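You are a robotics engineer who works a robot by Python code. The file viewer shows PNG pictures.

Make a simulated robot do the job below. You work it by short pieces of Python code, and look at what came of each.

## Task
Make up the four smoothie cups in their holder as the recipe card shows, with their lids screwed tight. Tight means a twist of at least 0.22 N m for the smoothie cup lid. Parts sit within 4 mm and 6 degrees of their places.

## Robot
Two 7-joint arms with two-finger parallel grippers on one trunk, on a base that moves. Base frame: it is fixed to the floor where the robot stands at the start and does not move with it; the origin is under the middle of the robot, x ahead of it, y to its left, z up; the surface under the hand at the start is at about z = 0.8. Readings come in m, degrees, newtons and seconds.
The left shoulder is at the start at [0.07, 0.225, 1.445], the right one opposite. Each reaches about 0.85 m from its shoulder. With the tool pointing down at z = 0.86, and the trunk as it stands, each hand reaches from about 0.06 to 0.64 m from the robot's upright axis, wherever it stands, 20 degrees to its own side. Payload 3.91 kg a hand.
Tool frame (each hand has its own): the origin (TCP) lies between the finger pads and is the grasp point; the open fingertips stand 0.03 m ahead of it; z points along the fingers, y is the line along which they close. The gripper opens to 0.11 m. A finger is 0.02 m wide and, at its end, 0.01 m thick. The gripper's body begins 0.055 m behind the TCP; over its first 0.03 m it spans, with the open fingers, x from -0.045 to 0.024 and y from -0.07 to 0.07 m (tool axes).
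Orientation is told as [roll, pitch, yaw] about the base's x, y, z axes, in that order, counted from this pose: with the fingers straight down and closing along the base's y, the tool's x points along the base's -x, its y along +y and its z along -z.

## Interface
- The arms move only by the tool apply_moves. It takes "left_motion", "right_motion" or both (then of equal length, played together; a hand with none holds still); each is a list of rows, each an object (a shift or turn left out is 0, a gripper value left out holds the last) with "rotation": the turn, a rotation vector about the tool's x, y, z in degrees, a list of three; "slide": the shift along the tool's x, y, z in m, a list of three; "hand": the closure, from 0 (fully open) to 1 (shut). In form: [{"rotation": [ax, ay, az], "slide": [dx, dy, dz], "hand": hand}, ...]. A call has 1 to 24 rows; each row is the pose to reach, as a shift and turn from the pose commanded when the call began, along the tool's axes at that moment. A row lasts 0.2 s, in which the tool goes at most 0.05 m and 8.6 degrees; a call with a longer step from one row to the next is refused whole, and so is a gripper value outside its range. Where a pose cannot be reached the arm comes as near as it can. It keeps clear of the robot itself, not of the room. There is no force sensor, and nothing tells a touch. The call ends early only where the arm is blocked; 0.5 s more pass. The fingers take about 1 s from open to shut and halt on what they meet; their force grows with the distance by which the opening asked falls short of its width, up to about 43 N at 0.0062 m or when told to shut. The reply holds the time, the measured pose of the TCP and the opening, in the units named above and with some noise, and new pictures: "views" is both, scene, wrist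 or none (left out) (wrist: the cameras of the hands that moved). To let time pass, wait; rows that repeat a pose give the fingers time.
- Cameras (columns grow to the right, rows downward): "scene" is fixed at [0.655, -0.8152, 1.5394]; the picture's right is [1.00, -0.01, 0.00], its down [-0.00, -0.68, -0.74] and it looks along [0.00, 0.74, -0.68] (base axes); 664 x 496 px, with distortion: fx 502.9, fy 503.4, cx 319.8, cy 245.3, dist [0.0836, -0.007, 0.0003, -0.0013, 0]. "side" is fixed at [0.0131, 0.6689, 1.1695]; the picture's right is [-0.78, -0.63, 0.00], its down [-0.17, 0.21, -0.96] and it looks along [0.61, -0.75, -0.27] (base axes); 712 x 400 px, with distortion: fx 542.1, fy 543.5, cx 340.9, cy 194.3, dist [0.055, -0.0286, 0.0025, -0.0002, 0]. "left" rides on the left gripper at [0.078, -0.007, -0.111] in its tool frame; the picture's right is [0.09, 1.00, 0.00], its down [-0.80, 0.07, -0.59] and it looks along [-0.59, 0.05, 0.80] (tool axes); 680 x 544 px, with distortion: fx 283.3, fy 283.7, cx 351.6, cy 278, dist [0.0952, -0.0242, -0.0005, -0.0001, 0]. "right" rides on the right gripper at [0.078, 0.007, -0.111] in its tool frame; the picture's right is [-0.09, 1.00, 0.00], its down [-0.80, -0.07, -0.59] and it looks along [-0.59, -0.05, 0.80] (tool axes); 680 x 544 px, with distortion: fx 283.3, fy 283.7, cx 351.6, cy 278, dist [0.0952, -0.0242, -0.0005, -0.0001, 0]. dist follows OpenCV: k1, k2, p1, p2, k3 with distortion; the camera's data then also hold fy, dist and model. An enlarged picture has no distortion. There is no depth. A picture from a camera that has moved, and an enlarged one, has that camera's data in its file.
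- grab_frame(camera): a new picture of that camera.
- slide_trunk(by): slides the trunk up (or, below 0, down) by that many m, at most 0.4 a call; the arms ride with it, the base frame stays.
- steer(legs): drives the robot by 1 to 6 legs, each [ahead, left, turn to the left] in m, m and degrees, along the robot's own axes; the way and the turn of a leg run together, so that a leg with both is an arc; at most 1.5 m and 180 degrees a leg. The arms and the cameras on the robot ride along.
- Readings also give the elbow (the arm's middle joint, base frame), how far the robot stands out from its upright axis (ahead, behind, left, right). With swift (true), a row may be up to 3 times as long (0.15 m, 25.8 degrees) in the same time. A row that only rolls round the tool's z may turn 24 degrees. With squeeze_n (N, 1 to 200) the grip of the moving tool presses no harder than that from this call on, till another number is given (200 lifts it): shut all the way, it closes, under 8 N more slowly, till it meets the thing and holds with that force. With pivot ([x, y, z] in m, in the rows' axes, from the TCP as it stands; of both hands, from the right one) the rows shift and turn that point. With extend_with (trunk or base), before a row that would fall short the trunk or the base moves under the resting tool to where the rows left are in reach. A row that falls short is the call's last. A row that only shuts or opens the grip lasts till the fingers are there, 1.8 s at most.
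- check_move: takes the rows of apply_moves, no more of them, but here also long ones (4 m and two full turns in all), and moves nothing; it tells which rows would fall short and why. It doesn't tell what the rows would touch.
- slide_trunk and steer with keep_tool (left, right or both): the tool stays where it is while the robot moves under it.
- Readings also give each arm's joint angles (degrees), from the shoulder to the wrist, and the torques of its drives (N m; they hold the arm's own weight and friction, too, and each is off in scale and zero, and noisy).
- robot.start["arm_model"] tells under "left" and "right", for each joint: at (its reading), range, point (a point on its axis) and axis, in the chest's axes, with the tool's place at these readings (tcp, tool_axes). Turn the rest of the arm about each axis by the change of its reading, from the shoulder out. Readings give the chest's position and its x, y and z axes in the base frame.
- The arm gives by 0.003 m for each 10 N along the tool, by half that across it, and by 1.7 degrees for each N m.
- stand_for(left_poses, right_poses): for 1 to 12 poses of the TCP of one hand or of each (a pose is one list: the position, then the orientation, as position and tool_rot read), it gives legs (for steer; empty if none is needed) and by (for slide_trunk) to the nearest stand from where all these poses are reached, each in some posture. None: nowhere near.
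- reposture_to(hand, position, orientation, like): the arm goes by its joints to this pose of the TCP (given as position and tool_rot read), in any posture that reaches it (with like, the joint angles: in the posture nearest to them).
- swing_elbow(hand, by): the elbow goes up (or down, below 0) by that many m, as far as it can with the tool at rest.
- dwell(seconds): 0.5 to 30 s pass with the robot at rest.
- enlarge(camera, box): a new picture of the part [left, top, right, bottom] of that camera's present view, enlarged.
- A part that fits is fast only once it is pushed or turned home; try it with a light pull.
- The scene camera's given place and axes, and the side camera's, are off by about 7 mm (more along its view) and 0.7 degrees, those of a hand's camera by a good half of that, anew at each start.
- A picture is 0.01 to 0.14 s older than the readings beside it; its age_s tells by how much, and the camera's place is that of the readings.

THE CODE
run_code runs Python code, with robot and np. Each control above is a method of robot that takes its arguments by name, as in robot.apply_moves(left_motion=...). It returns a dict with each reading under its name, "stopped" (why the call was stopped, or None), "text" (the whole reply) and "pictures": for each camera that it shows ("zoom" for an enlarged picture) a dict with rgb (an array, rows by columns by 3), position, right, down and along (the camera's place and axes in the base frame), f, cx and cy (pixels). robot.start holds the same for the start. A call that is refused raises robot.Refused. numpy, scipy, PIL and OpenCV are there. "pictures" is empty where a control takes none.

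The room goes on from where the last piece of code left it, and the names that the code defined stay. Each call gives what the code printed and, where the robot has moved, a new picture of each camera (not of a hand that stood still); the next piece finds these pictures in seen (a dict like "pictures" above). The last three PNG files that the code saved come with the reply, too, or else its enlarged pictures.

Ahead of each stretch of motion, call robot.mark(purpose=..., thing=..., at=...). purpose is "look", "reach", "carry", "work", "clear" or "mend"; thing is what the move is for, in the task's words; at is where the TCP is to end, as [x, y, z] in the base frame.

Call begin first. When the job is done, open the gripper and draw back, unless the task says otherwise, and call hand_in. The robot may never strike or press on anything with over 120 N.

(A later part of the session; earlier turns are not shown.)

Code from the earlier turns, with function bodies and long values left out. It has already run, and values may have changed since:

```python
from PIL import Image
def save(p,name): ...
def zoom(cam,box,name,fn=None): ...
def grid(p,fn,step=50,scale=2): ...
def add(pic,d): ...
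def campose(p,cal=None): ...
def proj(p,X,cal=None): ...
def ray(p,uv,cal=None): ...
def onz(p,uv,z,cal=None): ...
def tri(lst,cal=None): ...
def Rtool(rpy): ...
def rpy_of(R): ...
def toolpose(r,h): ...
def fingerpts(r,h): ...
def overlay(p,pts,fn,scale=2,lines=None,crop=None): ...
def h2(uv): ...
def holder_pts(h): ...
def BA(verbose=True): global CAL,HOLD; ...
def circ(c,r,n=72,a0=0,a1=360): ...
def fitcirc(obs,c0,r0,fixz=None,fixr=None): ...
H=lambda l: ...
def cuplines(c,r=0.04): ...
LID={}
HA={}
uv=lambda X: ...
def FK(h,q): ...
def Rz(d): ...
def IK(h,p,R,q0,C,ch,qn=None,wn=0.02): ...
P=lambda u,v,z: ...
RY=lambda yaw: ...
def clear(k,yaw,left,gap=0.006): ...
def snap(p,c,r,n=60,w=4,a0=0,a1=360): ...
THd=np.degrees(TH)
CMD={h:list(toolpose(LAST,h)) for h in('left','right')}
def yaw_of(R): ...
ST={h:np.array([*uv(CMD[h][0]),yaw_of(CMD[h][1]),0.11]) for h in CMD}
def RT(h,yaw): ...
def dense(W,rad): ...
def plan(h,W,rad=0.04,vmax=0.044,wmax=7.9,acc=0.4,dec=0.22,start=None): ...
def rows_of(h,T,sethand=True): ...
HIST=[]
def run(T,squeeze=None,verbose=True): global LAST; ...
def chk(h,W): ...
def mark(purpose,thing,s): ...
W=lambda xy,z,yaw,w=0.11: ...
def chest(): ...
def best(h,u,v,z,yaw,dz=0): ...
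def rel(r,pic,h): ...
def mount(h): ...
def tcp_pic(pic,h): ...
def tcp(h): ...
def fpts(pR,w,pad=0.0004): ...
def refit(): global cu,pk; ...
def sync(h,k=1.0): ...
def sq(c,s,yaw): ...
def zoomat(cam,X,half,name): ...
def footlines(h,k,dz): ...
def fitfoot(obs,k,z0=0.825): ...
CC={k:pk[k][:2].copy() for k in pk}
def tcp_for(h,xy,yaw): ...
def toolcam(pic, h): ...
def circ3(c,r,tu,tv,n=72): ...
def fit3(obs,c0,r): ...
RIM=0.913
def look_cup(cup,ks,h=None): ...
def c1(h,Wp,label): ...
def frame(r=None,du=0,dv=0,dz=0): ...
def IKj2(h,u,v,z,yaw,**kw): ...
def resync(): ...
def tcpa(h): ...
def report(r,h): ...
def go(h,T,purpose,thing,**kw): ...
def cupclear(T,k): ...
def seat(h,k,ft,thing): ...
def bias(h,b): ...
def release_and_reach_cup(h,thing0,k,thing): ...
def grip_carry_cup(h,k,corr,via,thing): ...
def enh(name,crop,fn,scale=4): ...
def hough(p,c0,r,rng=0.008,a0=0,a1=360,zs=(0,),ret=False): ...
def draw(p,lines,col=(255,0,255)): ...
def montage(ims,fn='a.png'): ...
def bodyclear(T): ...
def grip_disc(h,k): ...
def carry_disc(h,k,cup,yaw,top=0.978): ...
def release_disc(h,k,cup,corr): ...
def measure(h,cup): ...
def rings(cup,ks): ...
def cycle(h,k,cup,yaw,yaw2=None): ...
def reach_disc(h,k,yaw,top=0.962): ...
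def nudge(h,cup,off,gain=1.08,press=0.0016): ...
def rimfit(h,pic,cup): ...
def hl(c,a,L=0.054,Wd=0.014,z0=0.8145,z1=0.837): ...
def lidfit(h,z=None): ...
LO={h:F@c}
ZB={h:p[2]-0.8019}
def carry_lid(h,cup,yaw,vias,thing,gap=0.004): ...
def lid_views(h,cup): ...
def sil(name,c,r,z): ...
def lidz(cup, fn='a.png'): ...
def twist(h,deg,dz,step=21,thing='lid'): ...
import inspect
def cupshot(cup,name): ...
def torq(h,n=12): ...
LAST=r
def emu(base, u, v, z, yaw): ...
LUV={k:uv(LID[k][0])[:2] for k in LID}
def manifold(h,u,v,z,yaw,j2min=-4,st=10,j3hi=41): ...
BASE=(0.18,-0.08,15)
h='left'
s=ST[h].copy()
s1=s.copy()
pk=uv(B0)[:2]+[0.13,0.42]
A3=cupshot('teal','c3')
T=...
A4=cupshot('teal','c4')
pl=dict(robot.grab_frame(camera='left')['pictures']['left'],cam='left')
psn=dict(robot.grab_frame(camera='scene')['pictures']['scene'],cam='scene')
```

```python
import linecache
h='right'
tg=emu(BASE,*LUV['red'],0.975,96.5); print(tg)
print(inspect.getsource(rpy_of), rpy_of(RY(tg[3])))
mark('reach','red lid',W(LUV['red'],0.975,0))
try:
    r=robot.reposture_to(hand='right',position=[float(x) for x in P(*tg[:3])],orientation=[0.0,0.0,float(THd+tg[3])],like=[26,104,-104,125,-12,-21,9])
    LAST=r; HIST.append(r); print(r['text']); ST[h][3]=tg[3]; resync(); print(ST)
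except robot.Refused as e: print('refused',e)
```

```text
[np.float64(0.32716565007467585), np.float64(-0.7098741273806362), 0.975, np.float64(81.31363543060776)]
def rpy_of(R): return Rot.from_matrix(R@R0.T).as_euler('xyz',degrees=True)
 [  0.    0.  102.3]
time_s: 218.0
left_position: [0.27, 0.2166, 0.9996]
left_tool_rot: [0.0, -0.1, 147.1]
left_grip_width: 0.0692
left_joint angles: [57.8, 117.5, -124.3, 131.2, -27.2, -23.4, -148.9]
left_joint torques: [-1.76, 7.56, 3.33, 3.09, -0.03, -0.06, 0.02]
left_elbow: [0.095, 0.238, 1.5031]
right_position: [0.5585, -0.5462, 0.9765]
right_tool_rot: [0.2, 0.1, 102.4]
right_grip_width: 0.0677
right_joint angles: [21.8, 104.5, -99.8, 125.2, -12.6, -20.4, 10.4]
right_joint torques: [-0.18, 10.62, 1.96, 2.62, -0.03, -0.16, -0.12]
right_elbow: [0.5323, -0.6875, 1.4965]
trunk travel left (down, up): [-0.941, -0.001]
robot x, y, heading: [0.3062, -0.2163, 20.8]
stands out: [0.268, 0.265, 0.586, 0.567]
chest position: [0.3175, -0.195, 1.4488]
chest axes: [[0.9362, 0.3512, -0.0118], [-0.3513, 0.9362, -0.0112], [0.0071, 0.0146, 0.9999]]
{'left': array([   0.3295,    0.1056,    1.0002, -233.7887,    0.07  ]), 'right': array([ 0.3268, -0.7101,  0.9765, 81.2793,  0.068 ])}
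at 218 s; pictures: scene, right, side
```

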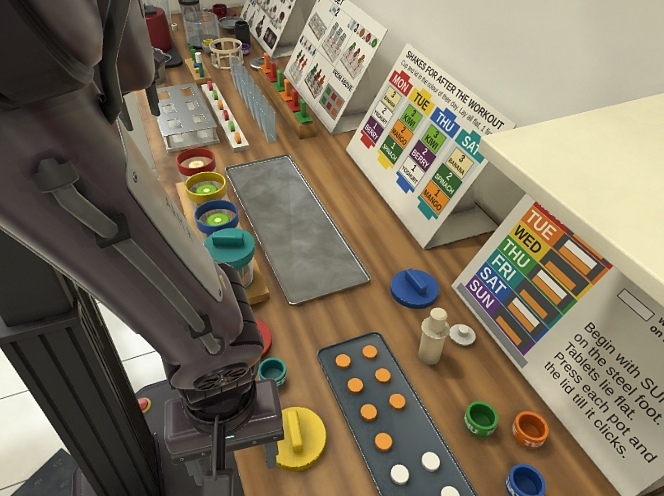

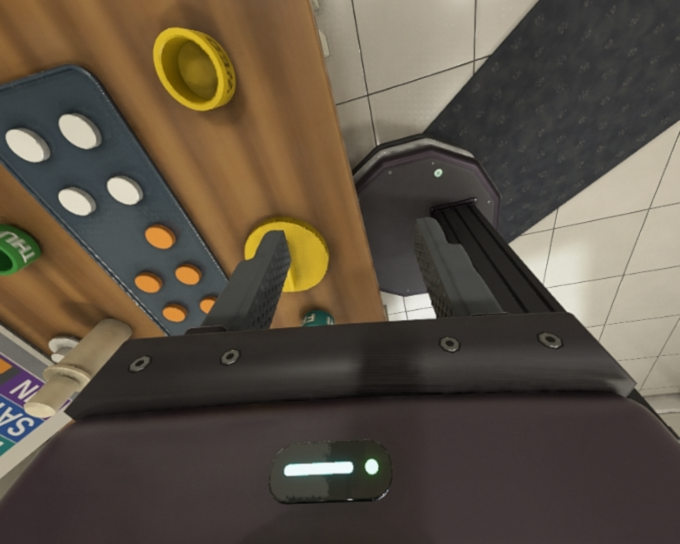

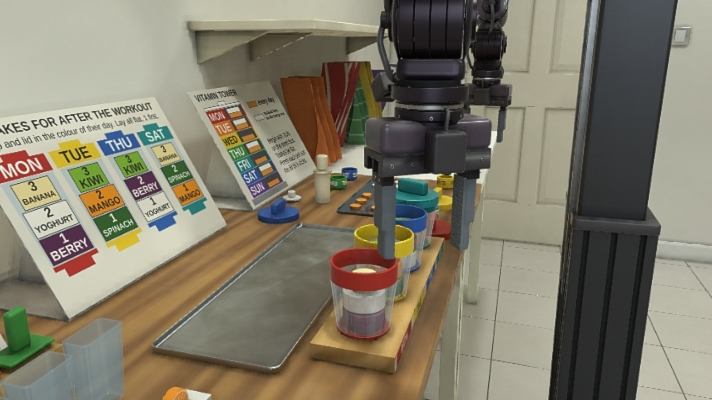

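```python
def E(base,xy,z,yaw): return emu(base,xy[0],xy[1],z,yaw)+[0.036]
def test(base,lid,ylid,cup,y0,turn,via):
    Wp=[E(base,LUV[lid],0.848,ylid),E(base,LUV[lid],0.93,ylid),E(base,via,1.0,(ylid+y0)/2-20),E(base,CC[cup],0.995,y0-30),E(base,CC[cup],0.954,y0)]+[E(base,CC[cup],0.952,y0-turn*k) for k in np.linspace(0,1,9)[1:]]
    r=robot.check_move(right_motion=rows_of('right',np.array(Wp))); return r['text'][:170]
for y0 in(375,385,392,398):
    for turn in(366,372):
        print(y0,turn,test(BASE,'red',96.5,'red',y0,turn,(0.48,-0.22)))
```

```text
375 366 right hand would fall short: row 13 (row 13: joint 5, 7 at its end (1 is at the shoulder); short by 0.002 m and 4.0 degrees; another posture of the arm reaches the last p
375 372 right hand would fall short: row 13 (row 13: joint 5, 7 at its end (1 is at the shoulder); short by 0.001 m and 11.0 degrees; another posture of the arm reaches the last 
385 366 every row is in reach
385 372 every row is in reach
392 366 every row is in reach
392 372 every row is in reach
398 366 every row is in reach
398 372 every row is in reach
at 218 s; pictures: scene, side
```

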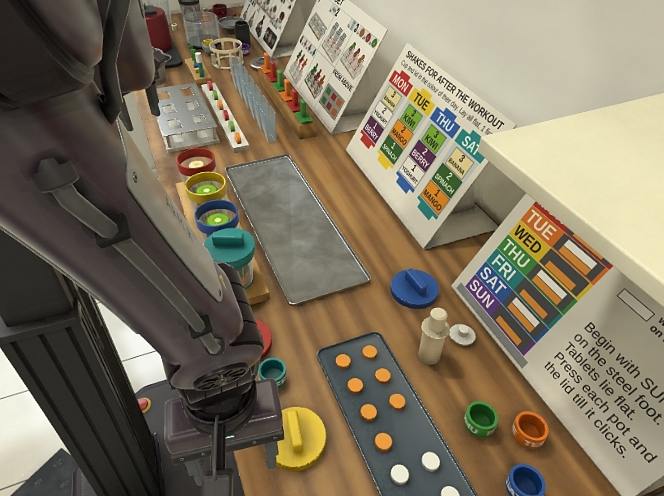

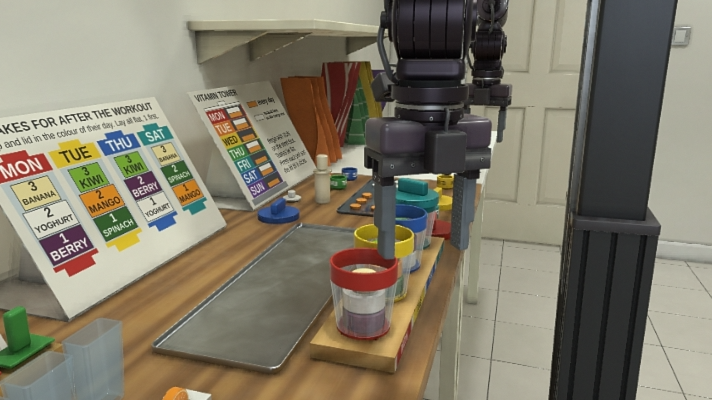

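```python
ok=True
for y0 in(370,380,388):
    t=test(BASE,'yellow',259.6,'yellow',y0,372,(0.48,-0.35)); print('TUE',y0,t)
for y0 in(335,345,355):
    t2=test(BASE,'blue',274,'blue',y0,372,(0.56,-0.30)); print('THU',y0,t2)
```

```text
TUE 370 right hand would fall short: row 13 (row 13: joint 5, 7 at its end (1 is at the shoulder); short by 0.002 m and 4.0 degrees; another posture of the arm reaches the last p
TUE 380 every row is in reach
TUE 388 right hand would fall short: row 4, 5, 6, 7, 8, 9, 10, 11, 12, 13 (row 4: joint 1 at its end (1 is at the shoulder); short by 0.221 m and 45.0 degrees; another posture of
THU 335 every row is in reach
THU 345 every row is in reach
THU 355 every row is in reach
at 218 s; pictures: scene, side
```

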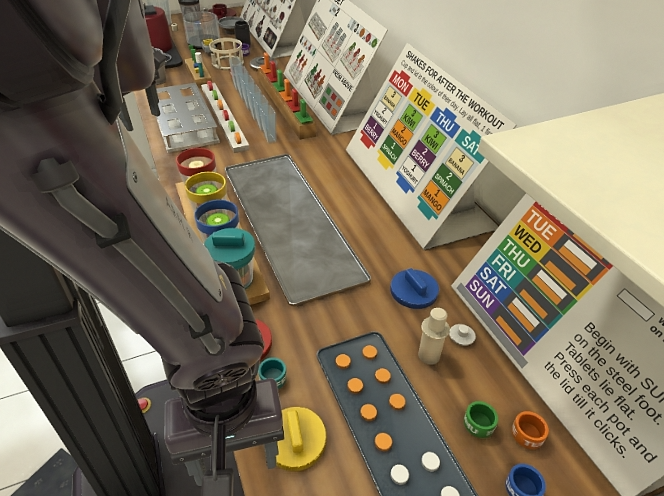

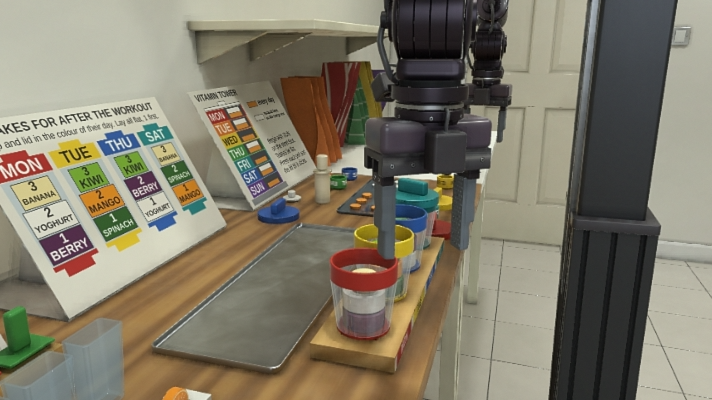

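```python
bx,by,bh=LAST['robot x, y, heading']; d=P(BASE[0],BASE[1],0)-[bx,by,0]; turn=THd+BASE[2]-bh; half=np.radians(turn/2)
leg=Rz(-bh-turn/2)@d/(np.sin(half)/half); print(leg,turn)
mark('reach','red lid',W(LUV['red'],0.975,0))
r=robot.steer(legs=[[float(leg[0]),float(leg[1]),float(turn)]]); LAST=r; HIST.append(r); print(r['text']); resync(); print(ST,uv(np.array([*r['robot x, y, heading'][:2],0])),r['robot x, y, heading'][2]-THd)
```

```text
[0.0017 0.234  0.    ] 15.186364569392236
time_s: 220.5
left_position: [0.0468, 0.3957, 0.9982]
left_tool_rot: [-0.2, -0.1, 162.5]
left_grip_width: 0.0692
left_joint angles: [58.7, 115.6, -122.8, 128.4, -29.7, -21.1, -147.2]
left_joint torques: [-0.8, 6.3, 3.7, 2.41, 0.04, -0.14, 0.01]
left_elbow: [-0.1217, 0.3775, 1.4986]
right_position: [0.5288, -0.2617, 0.9744]
right_tool_rot: [0.1, 0.0, 117.5]
right_grip_width: 0.0677
right_joint angles: [22.9, 103.5, -97.9, 126.5, -16.7, -22.7, 13.2]
right_joint torques: [1.43, 9.39, 2.25, 2.61, -0.1, -0.02, -0.05]
right_elbow: [0.5469, -0.4043, 1.4912]
trunk travel left (down, up): [-0.943, -0.003]
robot x, y, heading: [0.1998, -0.0118, 36.0]
stands out: [0.265, 0.265, 0.572, 0.585]
chest position: [0.1994, -0.0087, 1.4481]
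chest axes: [[0.8099, 0.5866, -0.0006], [-0.5866, 0.8099, -0.0007], [0.0, 0.0009, 1.0]]
{'left': array([   0.1859,    0.353 ,    0.999 , -218.4461,    0.07  ]), 'right': array([ 0.4003, -0.4335,  0.9743, 96.4622,  0.068 ])} [ 0.1823 -0.0826  0.    ] 15.013635430607764
at 221 s; pictures: scene, right, left, side
```

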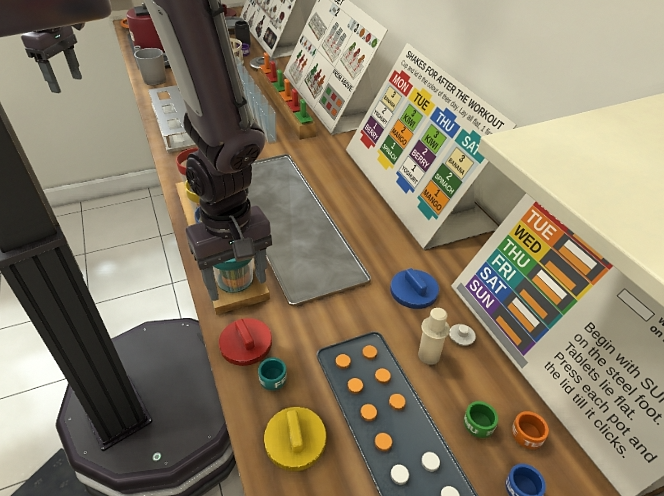

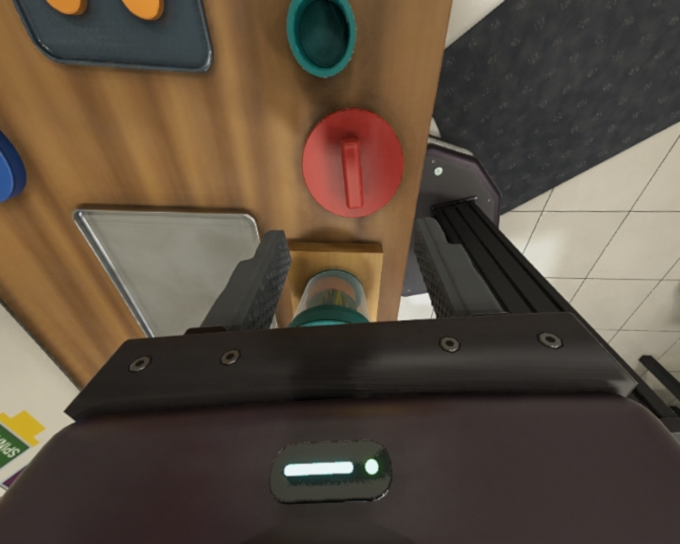

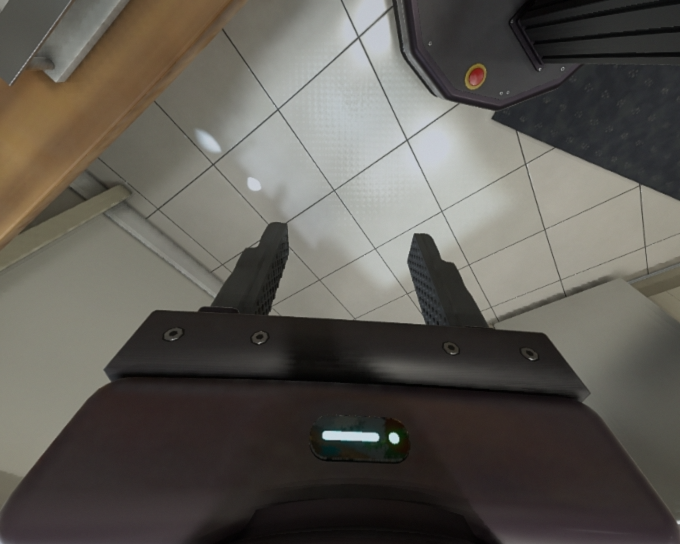

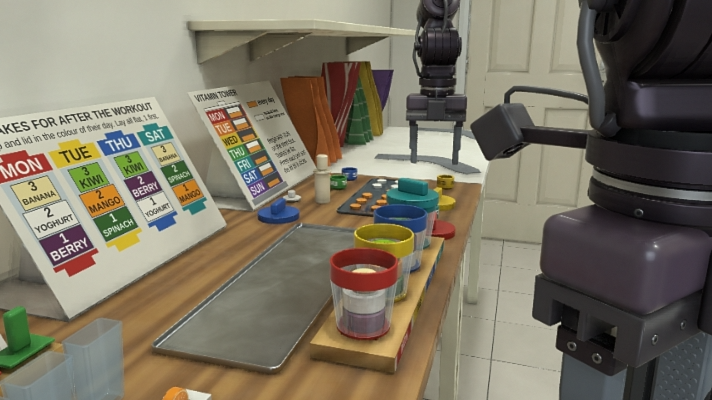

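```python
h='right'
def lidlook(h,lid,half=75,fn='a.png'):
    c0=LID[lid][0].copy(); ims=[]; out={}
    for cam,hf in((h,half),('scene',38)):
        pic=zoomat(cam,c0+[0,0,0.005],hf,'ll'+cam); c=hough(pic,[c0[0],c0[1],0.8138],0.0457,rng=0.004)
        out[cam]=c; print(cam,'lid centre',uv(c),'vs known',np.round((uv(c)-uv(c0))*1000,1))
        ims.append(draw(pic,[circ(c,0.0457)]+hl(c,np.radians(HA[lid]))))
    montage(ims,fn); return out
o=lidlook(h,'red')
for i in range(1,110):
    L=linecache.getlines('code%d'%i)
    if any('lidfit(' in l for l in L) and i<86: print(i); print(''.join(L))
```

```text
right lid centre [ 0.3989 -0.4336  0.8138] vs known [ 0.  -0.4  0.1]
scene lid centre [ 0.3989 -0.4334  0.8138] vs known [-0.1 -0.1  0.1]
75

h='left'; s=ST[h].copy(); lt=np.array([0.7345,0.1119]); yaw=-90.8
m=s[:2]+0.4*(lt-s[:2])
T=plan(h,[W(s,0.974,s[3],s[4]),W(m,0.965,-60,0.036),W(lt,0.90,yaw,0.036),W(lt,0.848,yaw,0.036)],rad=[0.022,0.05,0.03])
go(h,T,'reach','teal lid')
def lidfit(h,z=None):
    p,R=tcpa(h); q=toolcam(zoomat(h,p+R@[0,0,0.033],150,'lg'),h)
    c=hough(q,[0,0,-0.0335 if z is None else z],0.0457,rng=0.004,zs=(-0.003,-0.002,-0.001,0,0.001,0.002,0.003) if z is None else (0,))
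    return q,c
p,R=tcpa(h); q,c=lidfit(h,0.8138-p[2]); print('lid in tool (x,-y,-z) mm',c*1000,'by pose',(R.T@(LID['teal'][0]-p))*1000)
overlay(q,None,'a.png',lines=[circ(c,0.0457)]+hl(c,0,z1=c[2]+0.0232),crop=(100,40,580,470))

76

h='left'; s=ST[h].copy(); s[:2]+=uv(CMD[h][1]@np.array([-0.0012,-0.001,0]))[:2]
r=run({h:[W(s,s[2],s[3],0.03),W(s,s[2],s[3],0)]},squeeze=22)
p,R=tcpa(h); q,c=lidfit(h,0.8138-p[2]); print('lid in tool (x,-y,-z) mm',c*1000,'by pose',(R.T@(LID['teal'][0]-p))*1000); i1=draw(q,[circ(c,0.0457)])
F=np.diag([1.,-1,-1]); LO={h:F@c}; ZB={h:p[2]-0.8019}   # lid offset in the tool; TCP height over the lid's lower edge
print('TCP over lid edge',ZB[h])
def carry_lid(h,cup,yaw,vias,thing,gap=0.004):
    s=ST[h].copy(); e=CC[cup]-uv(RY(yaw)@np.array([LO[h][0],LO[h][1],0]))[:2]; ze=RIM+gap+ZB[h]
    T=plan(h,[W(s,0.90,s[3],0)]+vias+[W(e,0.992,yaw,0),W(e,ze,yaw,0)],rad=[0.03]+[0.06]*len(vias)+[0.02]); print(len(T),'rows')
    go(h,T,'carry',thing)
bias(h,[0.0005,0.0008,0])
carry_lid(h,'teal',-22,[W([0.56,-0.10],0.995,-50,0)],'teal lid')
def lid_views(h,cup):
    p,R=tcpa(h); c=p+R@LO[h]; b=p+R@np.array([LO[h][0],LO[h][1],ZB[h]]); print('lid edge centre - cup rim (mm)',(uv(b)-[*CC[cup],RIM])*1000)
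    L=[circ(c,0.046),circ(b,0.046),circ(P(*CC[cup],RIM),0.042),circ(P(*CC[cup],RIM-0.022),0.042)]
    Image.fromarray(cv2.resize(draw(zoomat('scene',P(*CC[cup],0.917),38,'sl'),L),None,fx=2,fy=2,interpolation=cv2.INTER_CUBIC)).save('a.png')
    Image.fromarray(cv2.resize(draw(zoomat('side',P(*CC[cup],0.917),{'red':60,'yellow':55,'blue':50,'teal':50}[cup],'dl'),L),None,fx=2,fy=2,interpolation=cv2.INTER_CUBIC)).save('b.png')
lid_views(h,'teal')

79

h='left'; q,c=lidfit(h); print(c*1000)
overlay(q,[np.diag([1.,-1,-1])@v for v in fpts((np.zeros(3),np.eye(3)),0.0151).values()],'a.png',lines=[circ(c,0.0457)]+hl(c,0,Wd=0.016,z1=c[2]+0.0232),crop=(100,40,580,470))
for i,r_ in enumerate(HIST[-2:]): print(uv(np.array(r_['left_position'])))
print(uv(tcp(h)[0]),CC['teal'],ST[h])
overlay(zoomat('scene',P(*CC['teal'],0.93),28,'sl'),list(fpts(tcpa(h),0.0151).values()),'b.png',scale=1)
at 221 s; pictures: a.png
```

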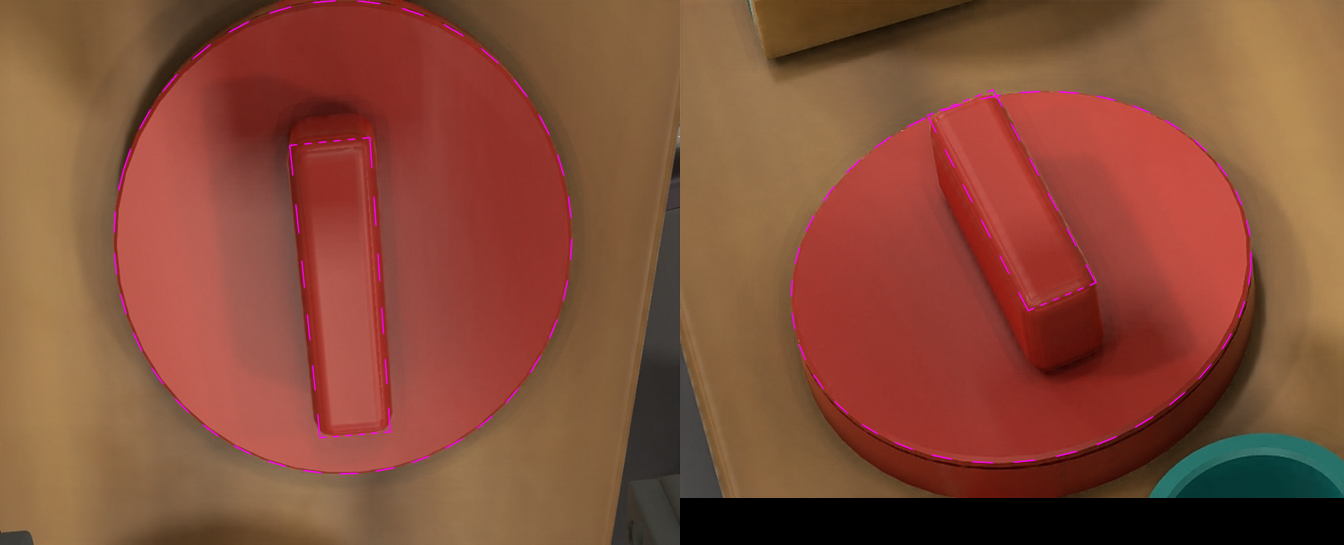

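```python
h='right'; lt=np.array([0.3989,-0.4335]); yaw=96.5
T=plan(h,[W(lt,0.91,yaw,0.036),W(lt,0.8495,yaw,0.036)],rad=0.02)
go(h,T,'reach','red lid')
p,R=tcpa(h); q,c=lidfit(h,0.8138-p[2]); print('lid in tool (x,-y,-z) mm',c*1000,'by pose',(R.T@(LID['red'][0]-p))*1000)
Image.fromarray(draw(q,[circ(c,0.0457)]+hl(c,0,z1=c[2]+0.0232))).save('a.png')
overlay(zoomat('scene',P(*lt,0.83),38,'sl'),list(fpts(tcpa(h),0.036).values()),'b.png',scale=1)
```

```text
right t 222.4 uvz [ 0.399  -0.4348  0.851 ] err mm [ 0.1 -1.3  1.5] rot err [-0.   0.3 -0. ] w 0.0472 q [18.0, 80.4, -100.6, 103.0, -8.4, -22.0, 13.4] tau [1.97, 9.63, 1.44, 2.74, -0.22, -0.15, -0.02] 
lid in tool (x,-y,-z) mm [  0.5     -0.35   -37.1841] by pose [-1.4693 -0.2482 37.2777]
at 223 s; pictures: scene, right, side, a.png, b.png
```

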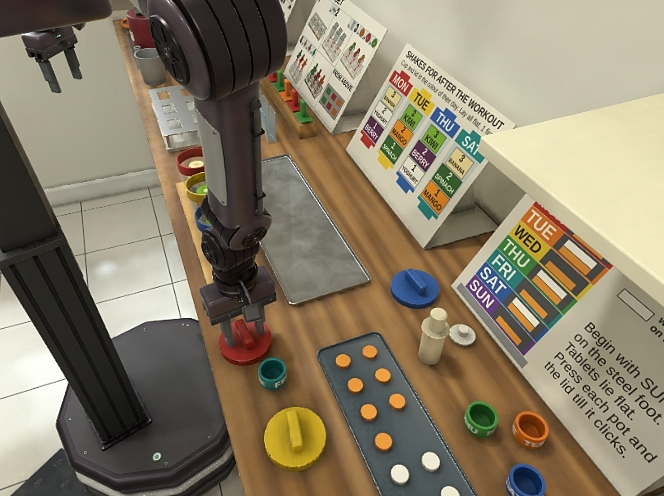

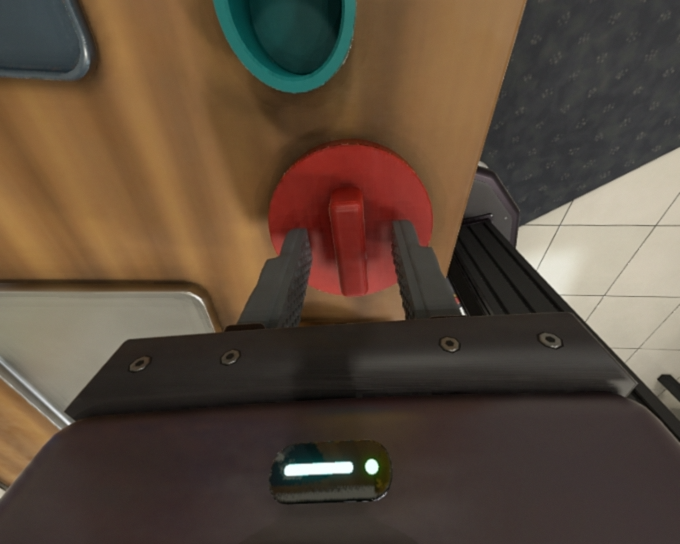

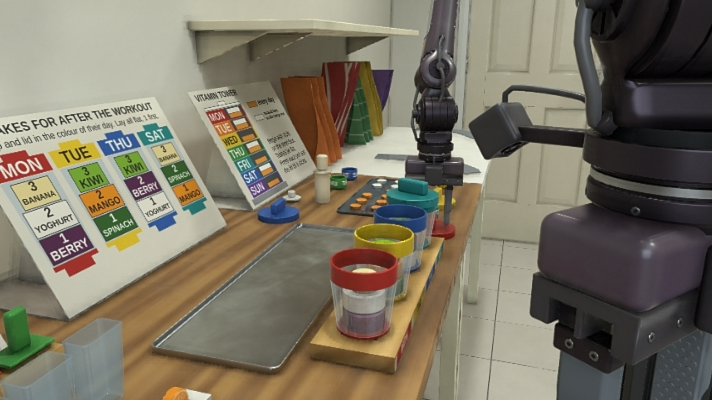

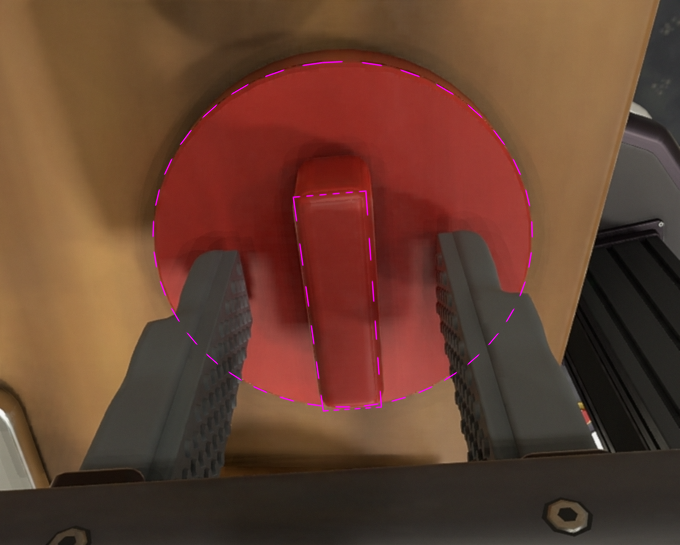

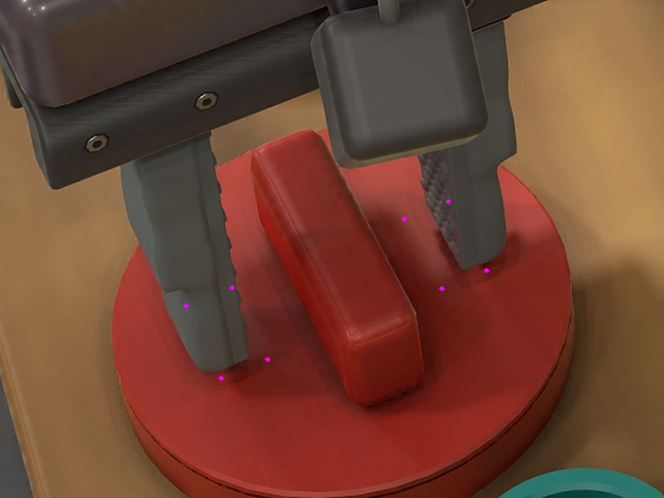

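```python
F=np.diag([1.,-1,-1])
def grip_lid(h,lid,c,dz=0.0):
    s=ST[h].copy(); s[:2]+=uv(CMD[h][1]@np.array([c[0],-c[1],0]))[:2]; s[2]+=dz
    mark('reach',lid+' lid',s)
    r=run({h:[W(s,s[2],s[3],0.03),W(s,s[2],s[3],0)]},squeeze=22)
    p,R=tcpa(h); q,c=lidfit(h,0.8138-p[2]); print('lid in tool (x,-y,-z) mm',c*1000,'by pose',(R.T@(LID[lid][0]-p))*1000)
    q2,c2=lidfit(h); print('free z',c2*1000)
    LO[h]=F@c; ZB[h]=p[2]-0.8019; print('TCP over lid edge',ZB[h])
    montage([draw(q,[circ(c,0.0457)]+hl(c,0,z1=c[2]+0.0232)),draw(zoomat('scene',LID[lid][0]+[0,0,0.015],38,'sl'),[circ(LID[lid][0],0.0457)])],'a.png')
    return c,c2
c,c2=grip_lid('right','red',c,-0.002)
```

```text
right t 224.8 uvz [ 0.3989 -0.4331  0.8487] err mm [0.3 1.  1.2] rot err [ 0.2  0.1 -0.1] w 0.0151 q [17.7, 79.9, -100.6, 102.6, -7.7, -21.9, 13.3] tau [2.51, 9.34, 1.54, 2.73, -0.13, -0.17, -0.03] 
lid in tool (x,-y,-z) mm [ -0.15    -0.     -34.8964] by pose [ 0.272  -0.0114 34.99  ]
free z [ -0.35  -0.   -35.5 ]
TCP over lid edge 0.04679639225755239
at 225 s; pictures: scene, right, side, a.png
```

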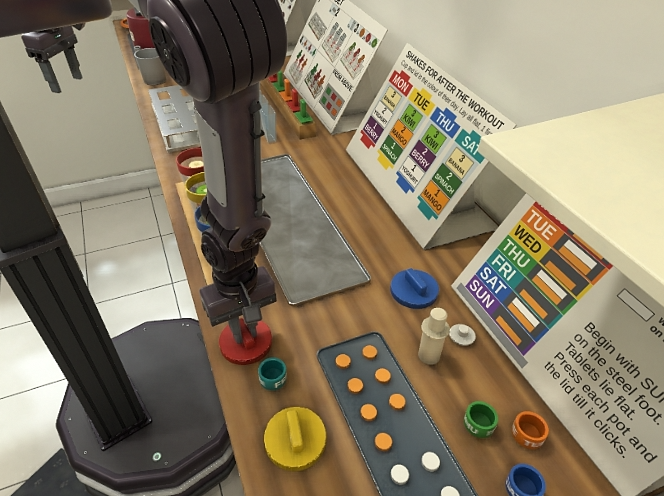

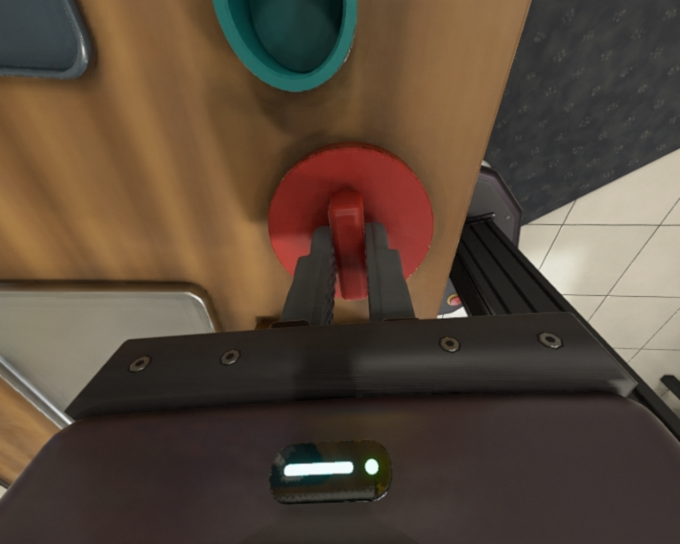

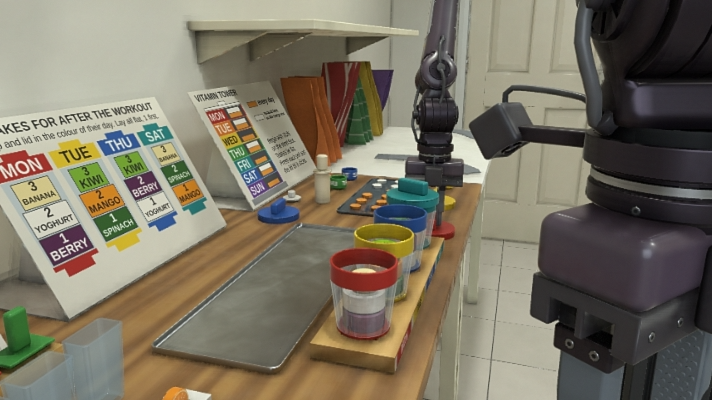

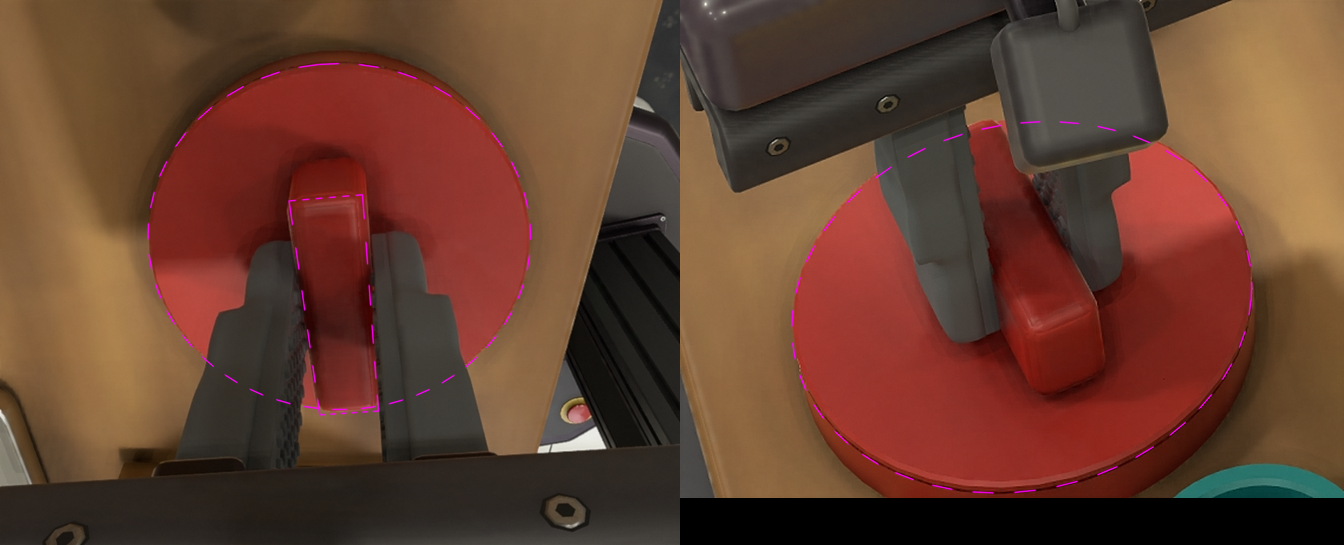

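```python
def run(T,squeeze=None,verbose=True,swift=False):
    global LAST
    T={h:np.atleast_2d(np.array(t,float)) for h,t in T.items()}; n=max(len(t) for t in T.values())
    T={h:np.vstack([t]+[t[-1:]]*(n-len(t))) for h,t in T.items()}
    for i in range(0,n,24):
        kw={h+'_motion':rows_of(h,t[i:i+24]) for h,t in T.items()}
        if squeeze is not None: kw['squeeze_n']=squeeze
        if swift: kw['swift']=True
        r=robot.apply_moves(**kw); LAST=r; HIST.append(r)
        for h,t in T.items():
            ST[h]=t[i:i+24][-1].copy(); CMD[h]=[P(*ST[h][:3]),RT(h,ST[h][3])]
        bad=r['stopped'] or any(np.linalg.norm(toolpose(r,h)[0]-CMD[h][0])>0.012 for h in T)
        if verbose or bad:
            for h in T: report(r,h)
        if bad: print(r['text']); raise RuntimeError('move fell short')
    return r
h='right'; bias(h,[0.0002,0.0005,0.0012])
def plan_carry(h,cup,yaw,pts,rad,wmax=14,gap=0.004):
    s=ST[h].copy(); e=CC[cup]-uv(RY(yaw)@np.array([LO[h][0],LO[h][1],0]))[:2]; ze=RIM+gap+ZB[h]
    return plan(h,pts+[W(e,0.998,yaw-8,0),W(e,ze,yaw,0)],rad=rad,wmax=wmax,vmax=0.044)
s=ST[h].copy()
T=plan_carry(h,'red',393,[W(s,0.87,s[3],0),W(s[:2]+[0.03,-0.005],1.01,150,0),W((0.49,-0.22),1.012,270,0)],[0.01,0.035,0.08,0.02])
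print(len(T)); print(np.round(T,3))
c1(h,T,'carry')
e=T[-1]; c1(h,list(T[[3,6,9,12,15,18,-3,-1]])+[W(e,0.952,393-370*k,0) for k in np.linspace(0,1,10)],'carry+turn')
```

```text
26
[[  0.399  -0.434   0.858  96.5     0.   ]
 [  0.401  -0.434   0.882 101.229   0.   ]
 [  0.409  -0.435   0.916 114.08    0.   ]
 [  0.416  -0.436   0.951 127.619   0.   ]
 [  0.424  -0.438   0.987 141.157   0.   ]
 [  0.431  -0.43    1.01  154.696   0.   ]
 [  0.438  -0.405   1.01  168.234   0.   ]
 [  0.445  -0.381   1.011 181.773   0.   ]
 [  0.452  -0.356   1.011 195.311   0.   ]
 [  0.459  -0.331   1.011 208.85    0.   ]
 [  0.466  -0.307   1.011 222.388   0.   ]
 [  0.473  -0.282   1.011 235.926   0.   ]
 [  0.48   -0.257   1.012 249.465   0.   ]
 [  0.485  -0.233   1.012 263.003   0.   ]
 [  0.485  -0.207   1.011 276.542   0.   ]
 [  0.477  -0.179   1.01  290.08    0.   ]
 [  0.469  -0.152   1.008 303.619   0.   ]
 [  0.46   -0.125   1.006 317.157   0.   ]
 [  0.451  -0.097   1.005 330.696   0.   ]
 [  0.443  -0.07    1.003 344.234   0.   ]
 [  0.434  -0.043   1.001 357.772   0.   ]
 [  0.426  -0.016   1.    370.789   0.   ]
 [  0.419   0.005   0.998 381.153   0.   ]
 [  0.417   0.012   0.984 388.336   0.   ]
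 [  0.417   0.012   0.969 391.722   0.   ]
 [  0.417   0.012   0.964 393.      0.   ]]
Traceback (most recent call last):
  File "code112", line 24, in <module>
    c1(h,T,'carry')
    ~~^^^^^^^^^^^^^
  File "code38", line 3, in c1
    r=robot.check_move(**{h+'_motion':rows_of(h,np.array(Wp,float))}); print(label,':',r['text'][:330])
Refused: the rows must be a list of 1 to 24 entries
at 225 s; pictures: none, as the robot has not moved
```

```python
T=plan_carry(h,'red',393,[W(s,0.87,s[3],0),W(s[:2]+[0.03,-0.005],1.01,150,0),W((0.49,-0.22),1.012,270,0)],[0.01,0.035,0.08,0.02],wmax=15.5)
print(len(T))
c1(h,T,'carry')
e=T[-1]; c1(h,list(T[[3,6,9,12,15,18,-3,-1]])+[W(e,0.952,393-370*k,0) for k in np.linspace(0,1,10)],'carry+turn')
```

```text
24
carry : every row is in reach
carry+turn : every row is in reach
at 225 s; pictures: scene, side
```

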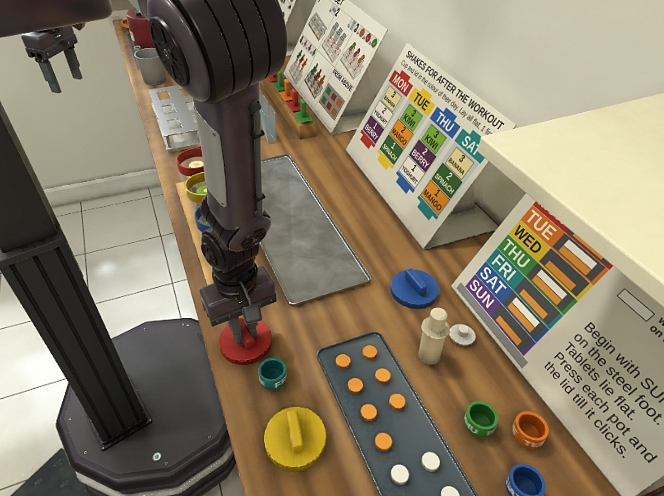

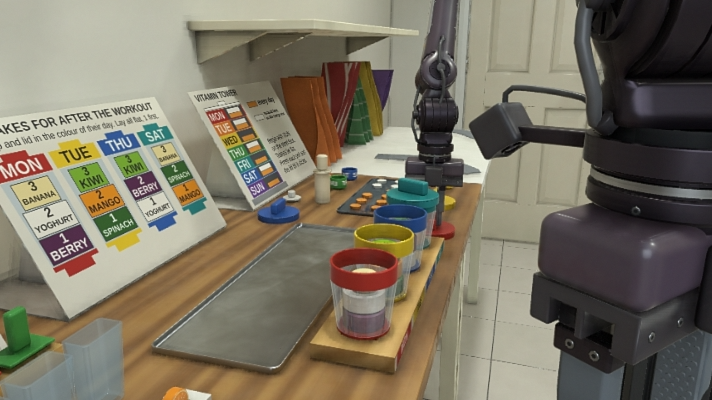

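```python
T=plan_carry(h,'red',393,[W(s,0.87,s[3],0),W(s[:2]+[0.03,-0.005],1.01,150,0),W((0.49,-0.22),1.012,270,0)],[0.01,0.035,0.08,0.02],wmax=15.5,gap=0.006)
assert len(T)<=24
go(h,T,'carry','red lid',swift=True)
lid_views(h,'red'); q,c=lidfit(h,-0.0352); print(c*1000)
```

```text
right t 230.5 uvz [0.4156 0.0116 0.9674] err mm [-1.1 -0.8  1.6] rot err [-0.2  0.1 -0.2] w 0.0151 q [92.0, -15.0, -137.7, 105.8, -42.5, -9.8, -172.2] tau [12.78, 0.31, 5.5, 1.28, -0.08, -0.06, -0.02] 
lid edge centre - cup rim (mm) [-1.2213 -0.8953  7.5865]
[ -0.15  -0.   -35.2 ]
at 231 s; pictures: scene, right, side, a.png, b.png
```

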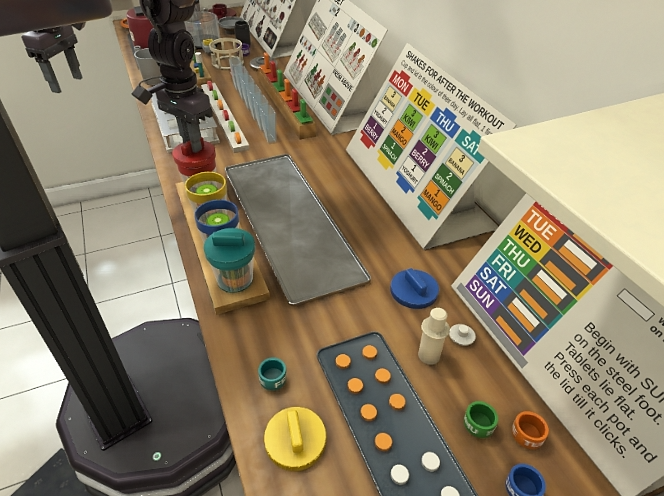

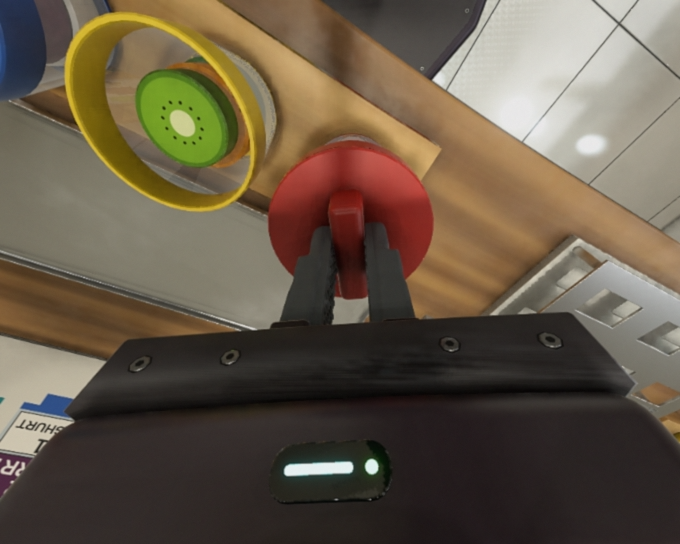

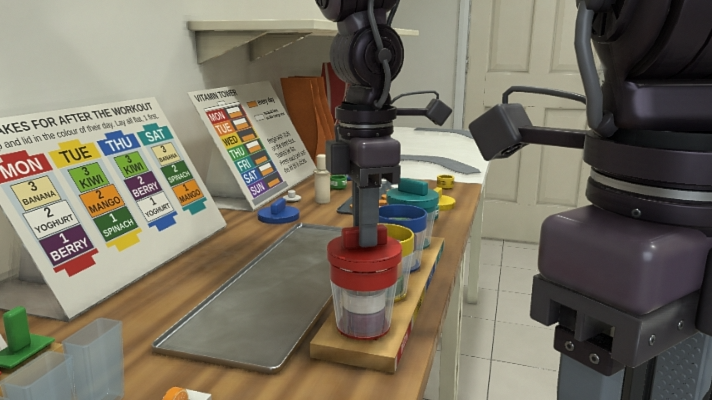

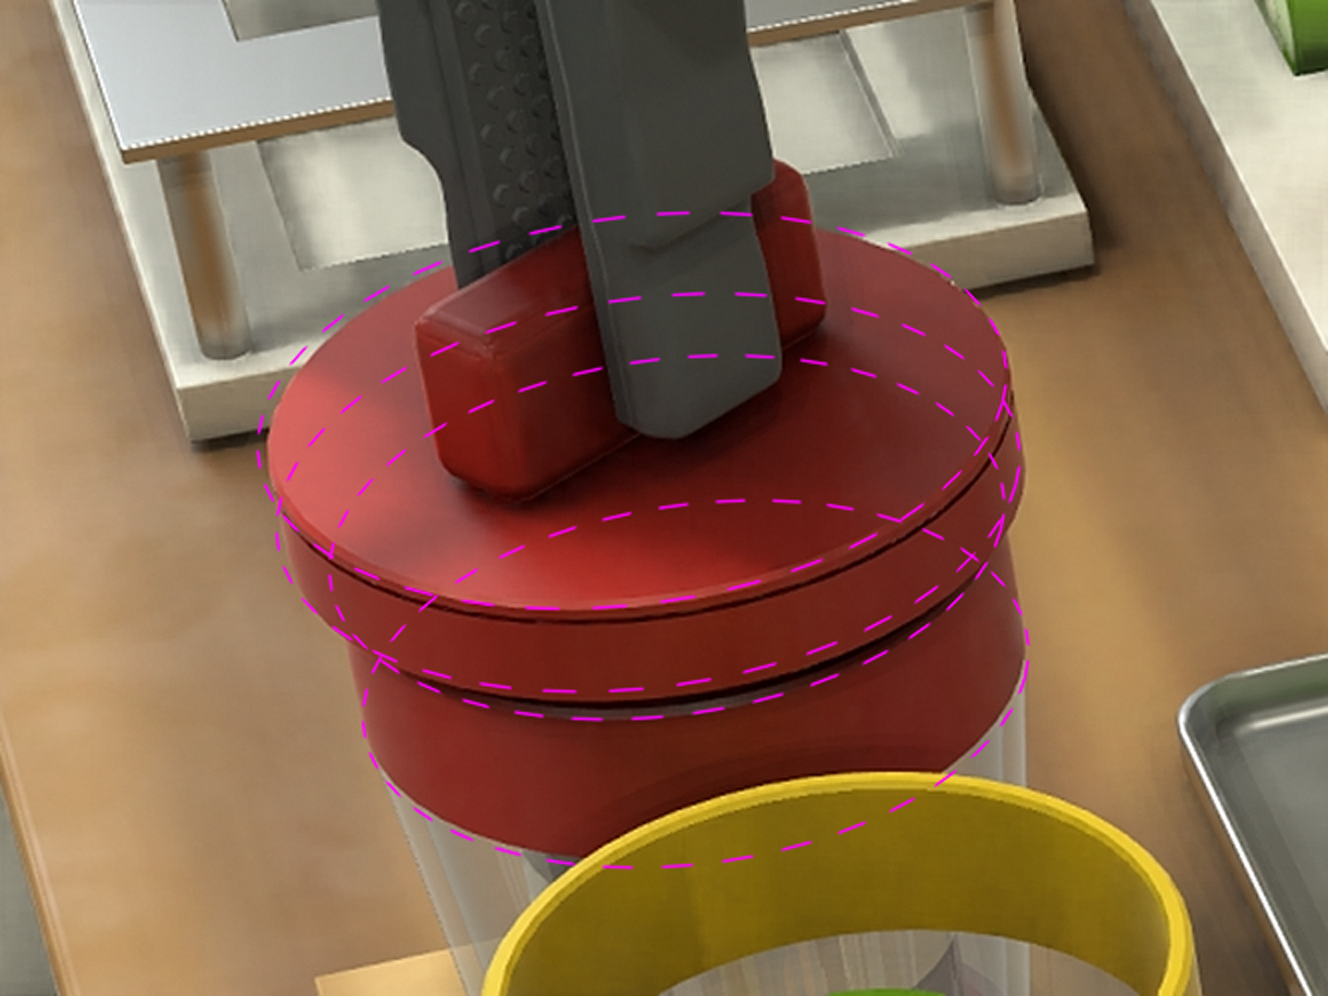

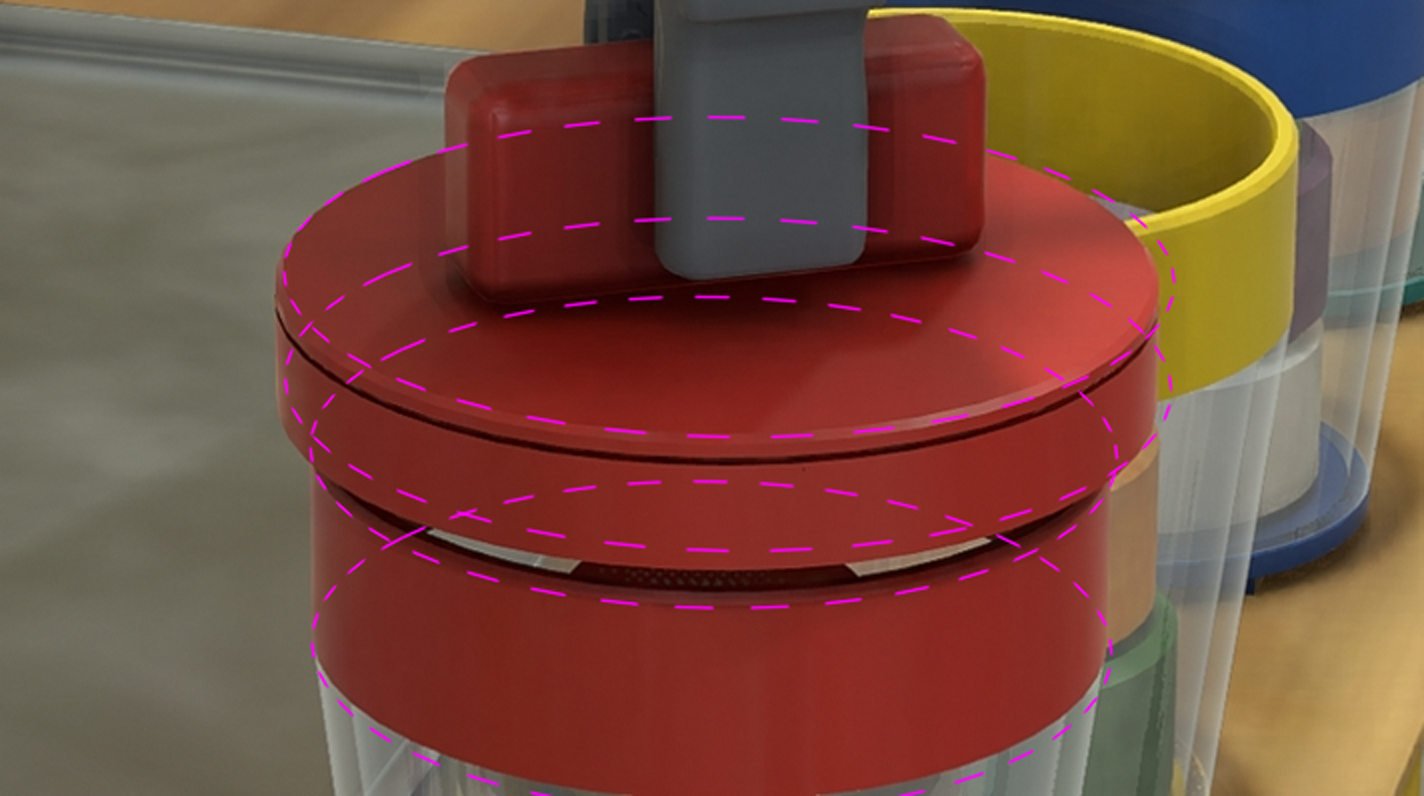

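```python
s=ST[h].copy(); s[1]+=0.0004
T=[W(s,0.9600,s[3],0),W(s,0.9555,s[3],0),W(s,0.9537,s[3],0)]
mark('carry','red lid',T[-1]); run({h:T}); lidz('red')
s=ST[h].copy(); c1(h,[W(s,s[2]-0.004*k,s[3]-372*k,0) for k in np.linspace(0,1,18)[1:]],'turn')
```

```text
right t 231.3 uvz [0.4164 0.0125 0.9575] err mm [-0.3 -0.3  3.8] rot err [-0.2 -0.1 -0.3] w 0.0151 q [91.0, -16.3, -139.7, 104.1, -40.7, -9.9, -172.4] tau [11.3, -0.7, 4.73, 0.23, -0.26, -0.04, -0.02] 
lid seam z (side, scene) [np.float64(0.9189), np.float64(0.9189)]
turn : every row is in reach
at 231 s; pictures: scene, right, side, a.png
```

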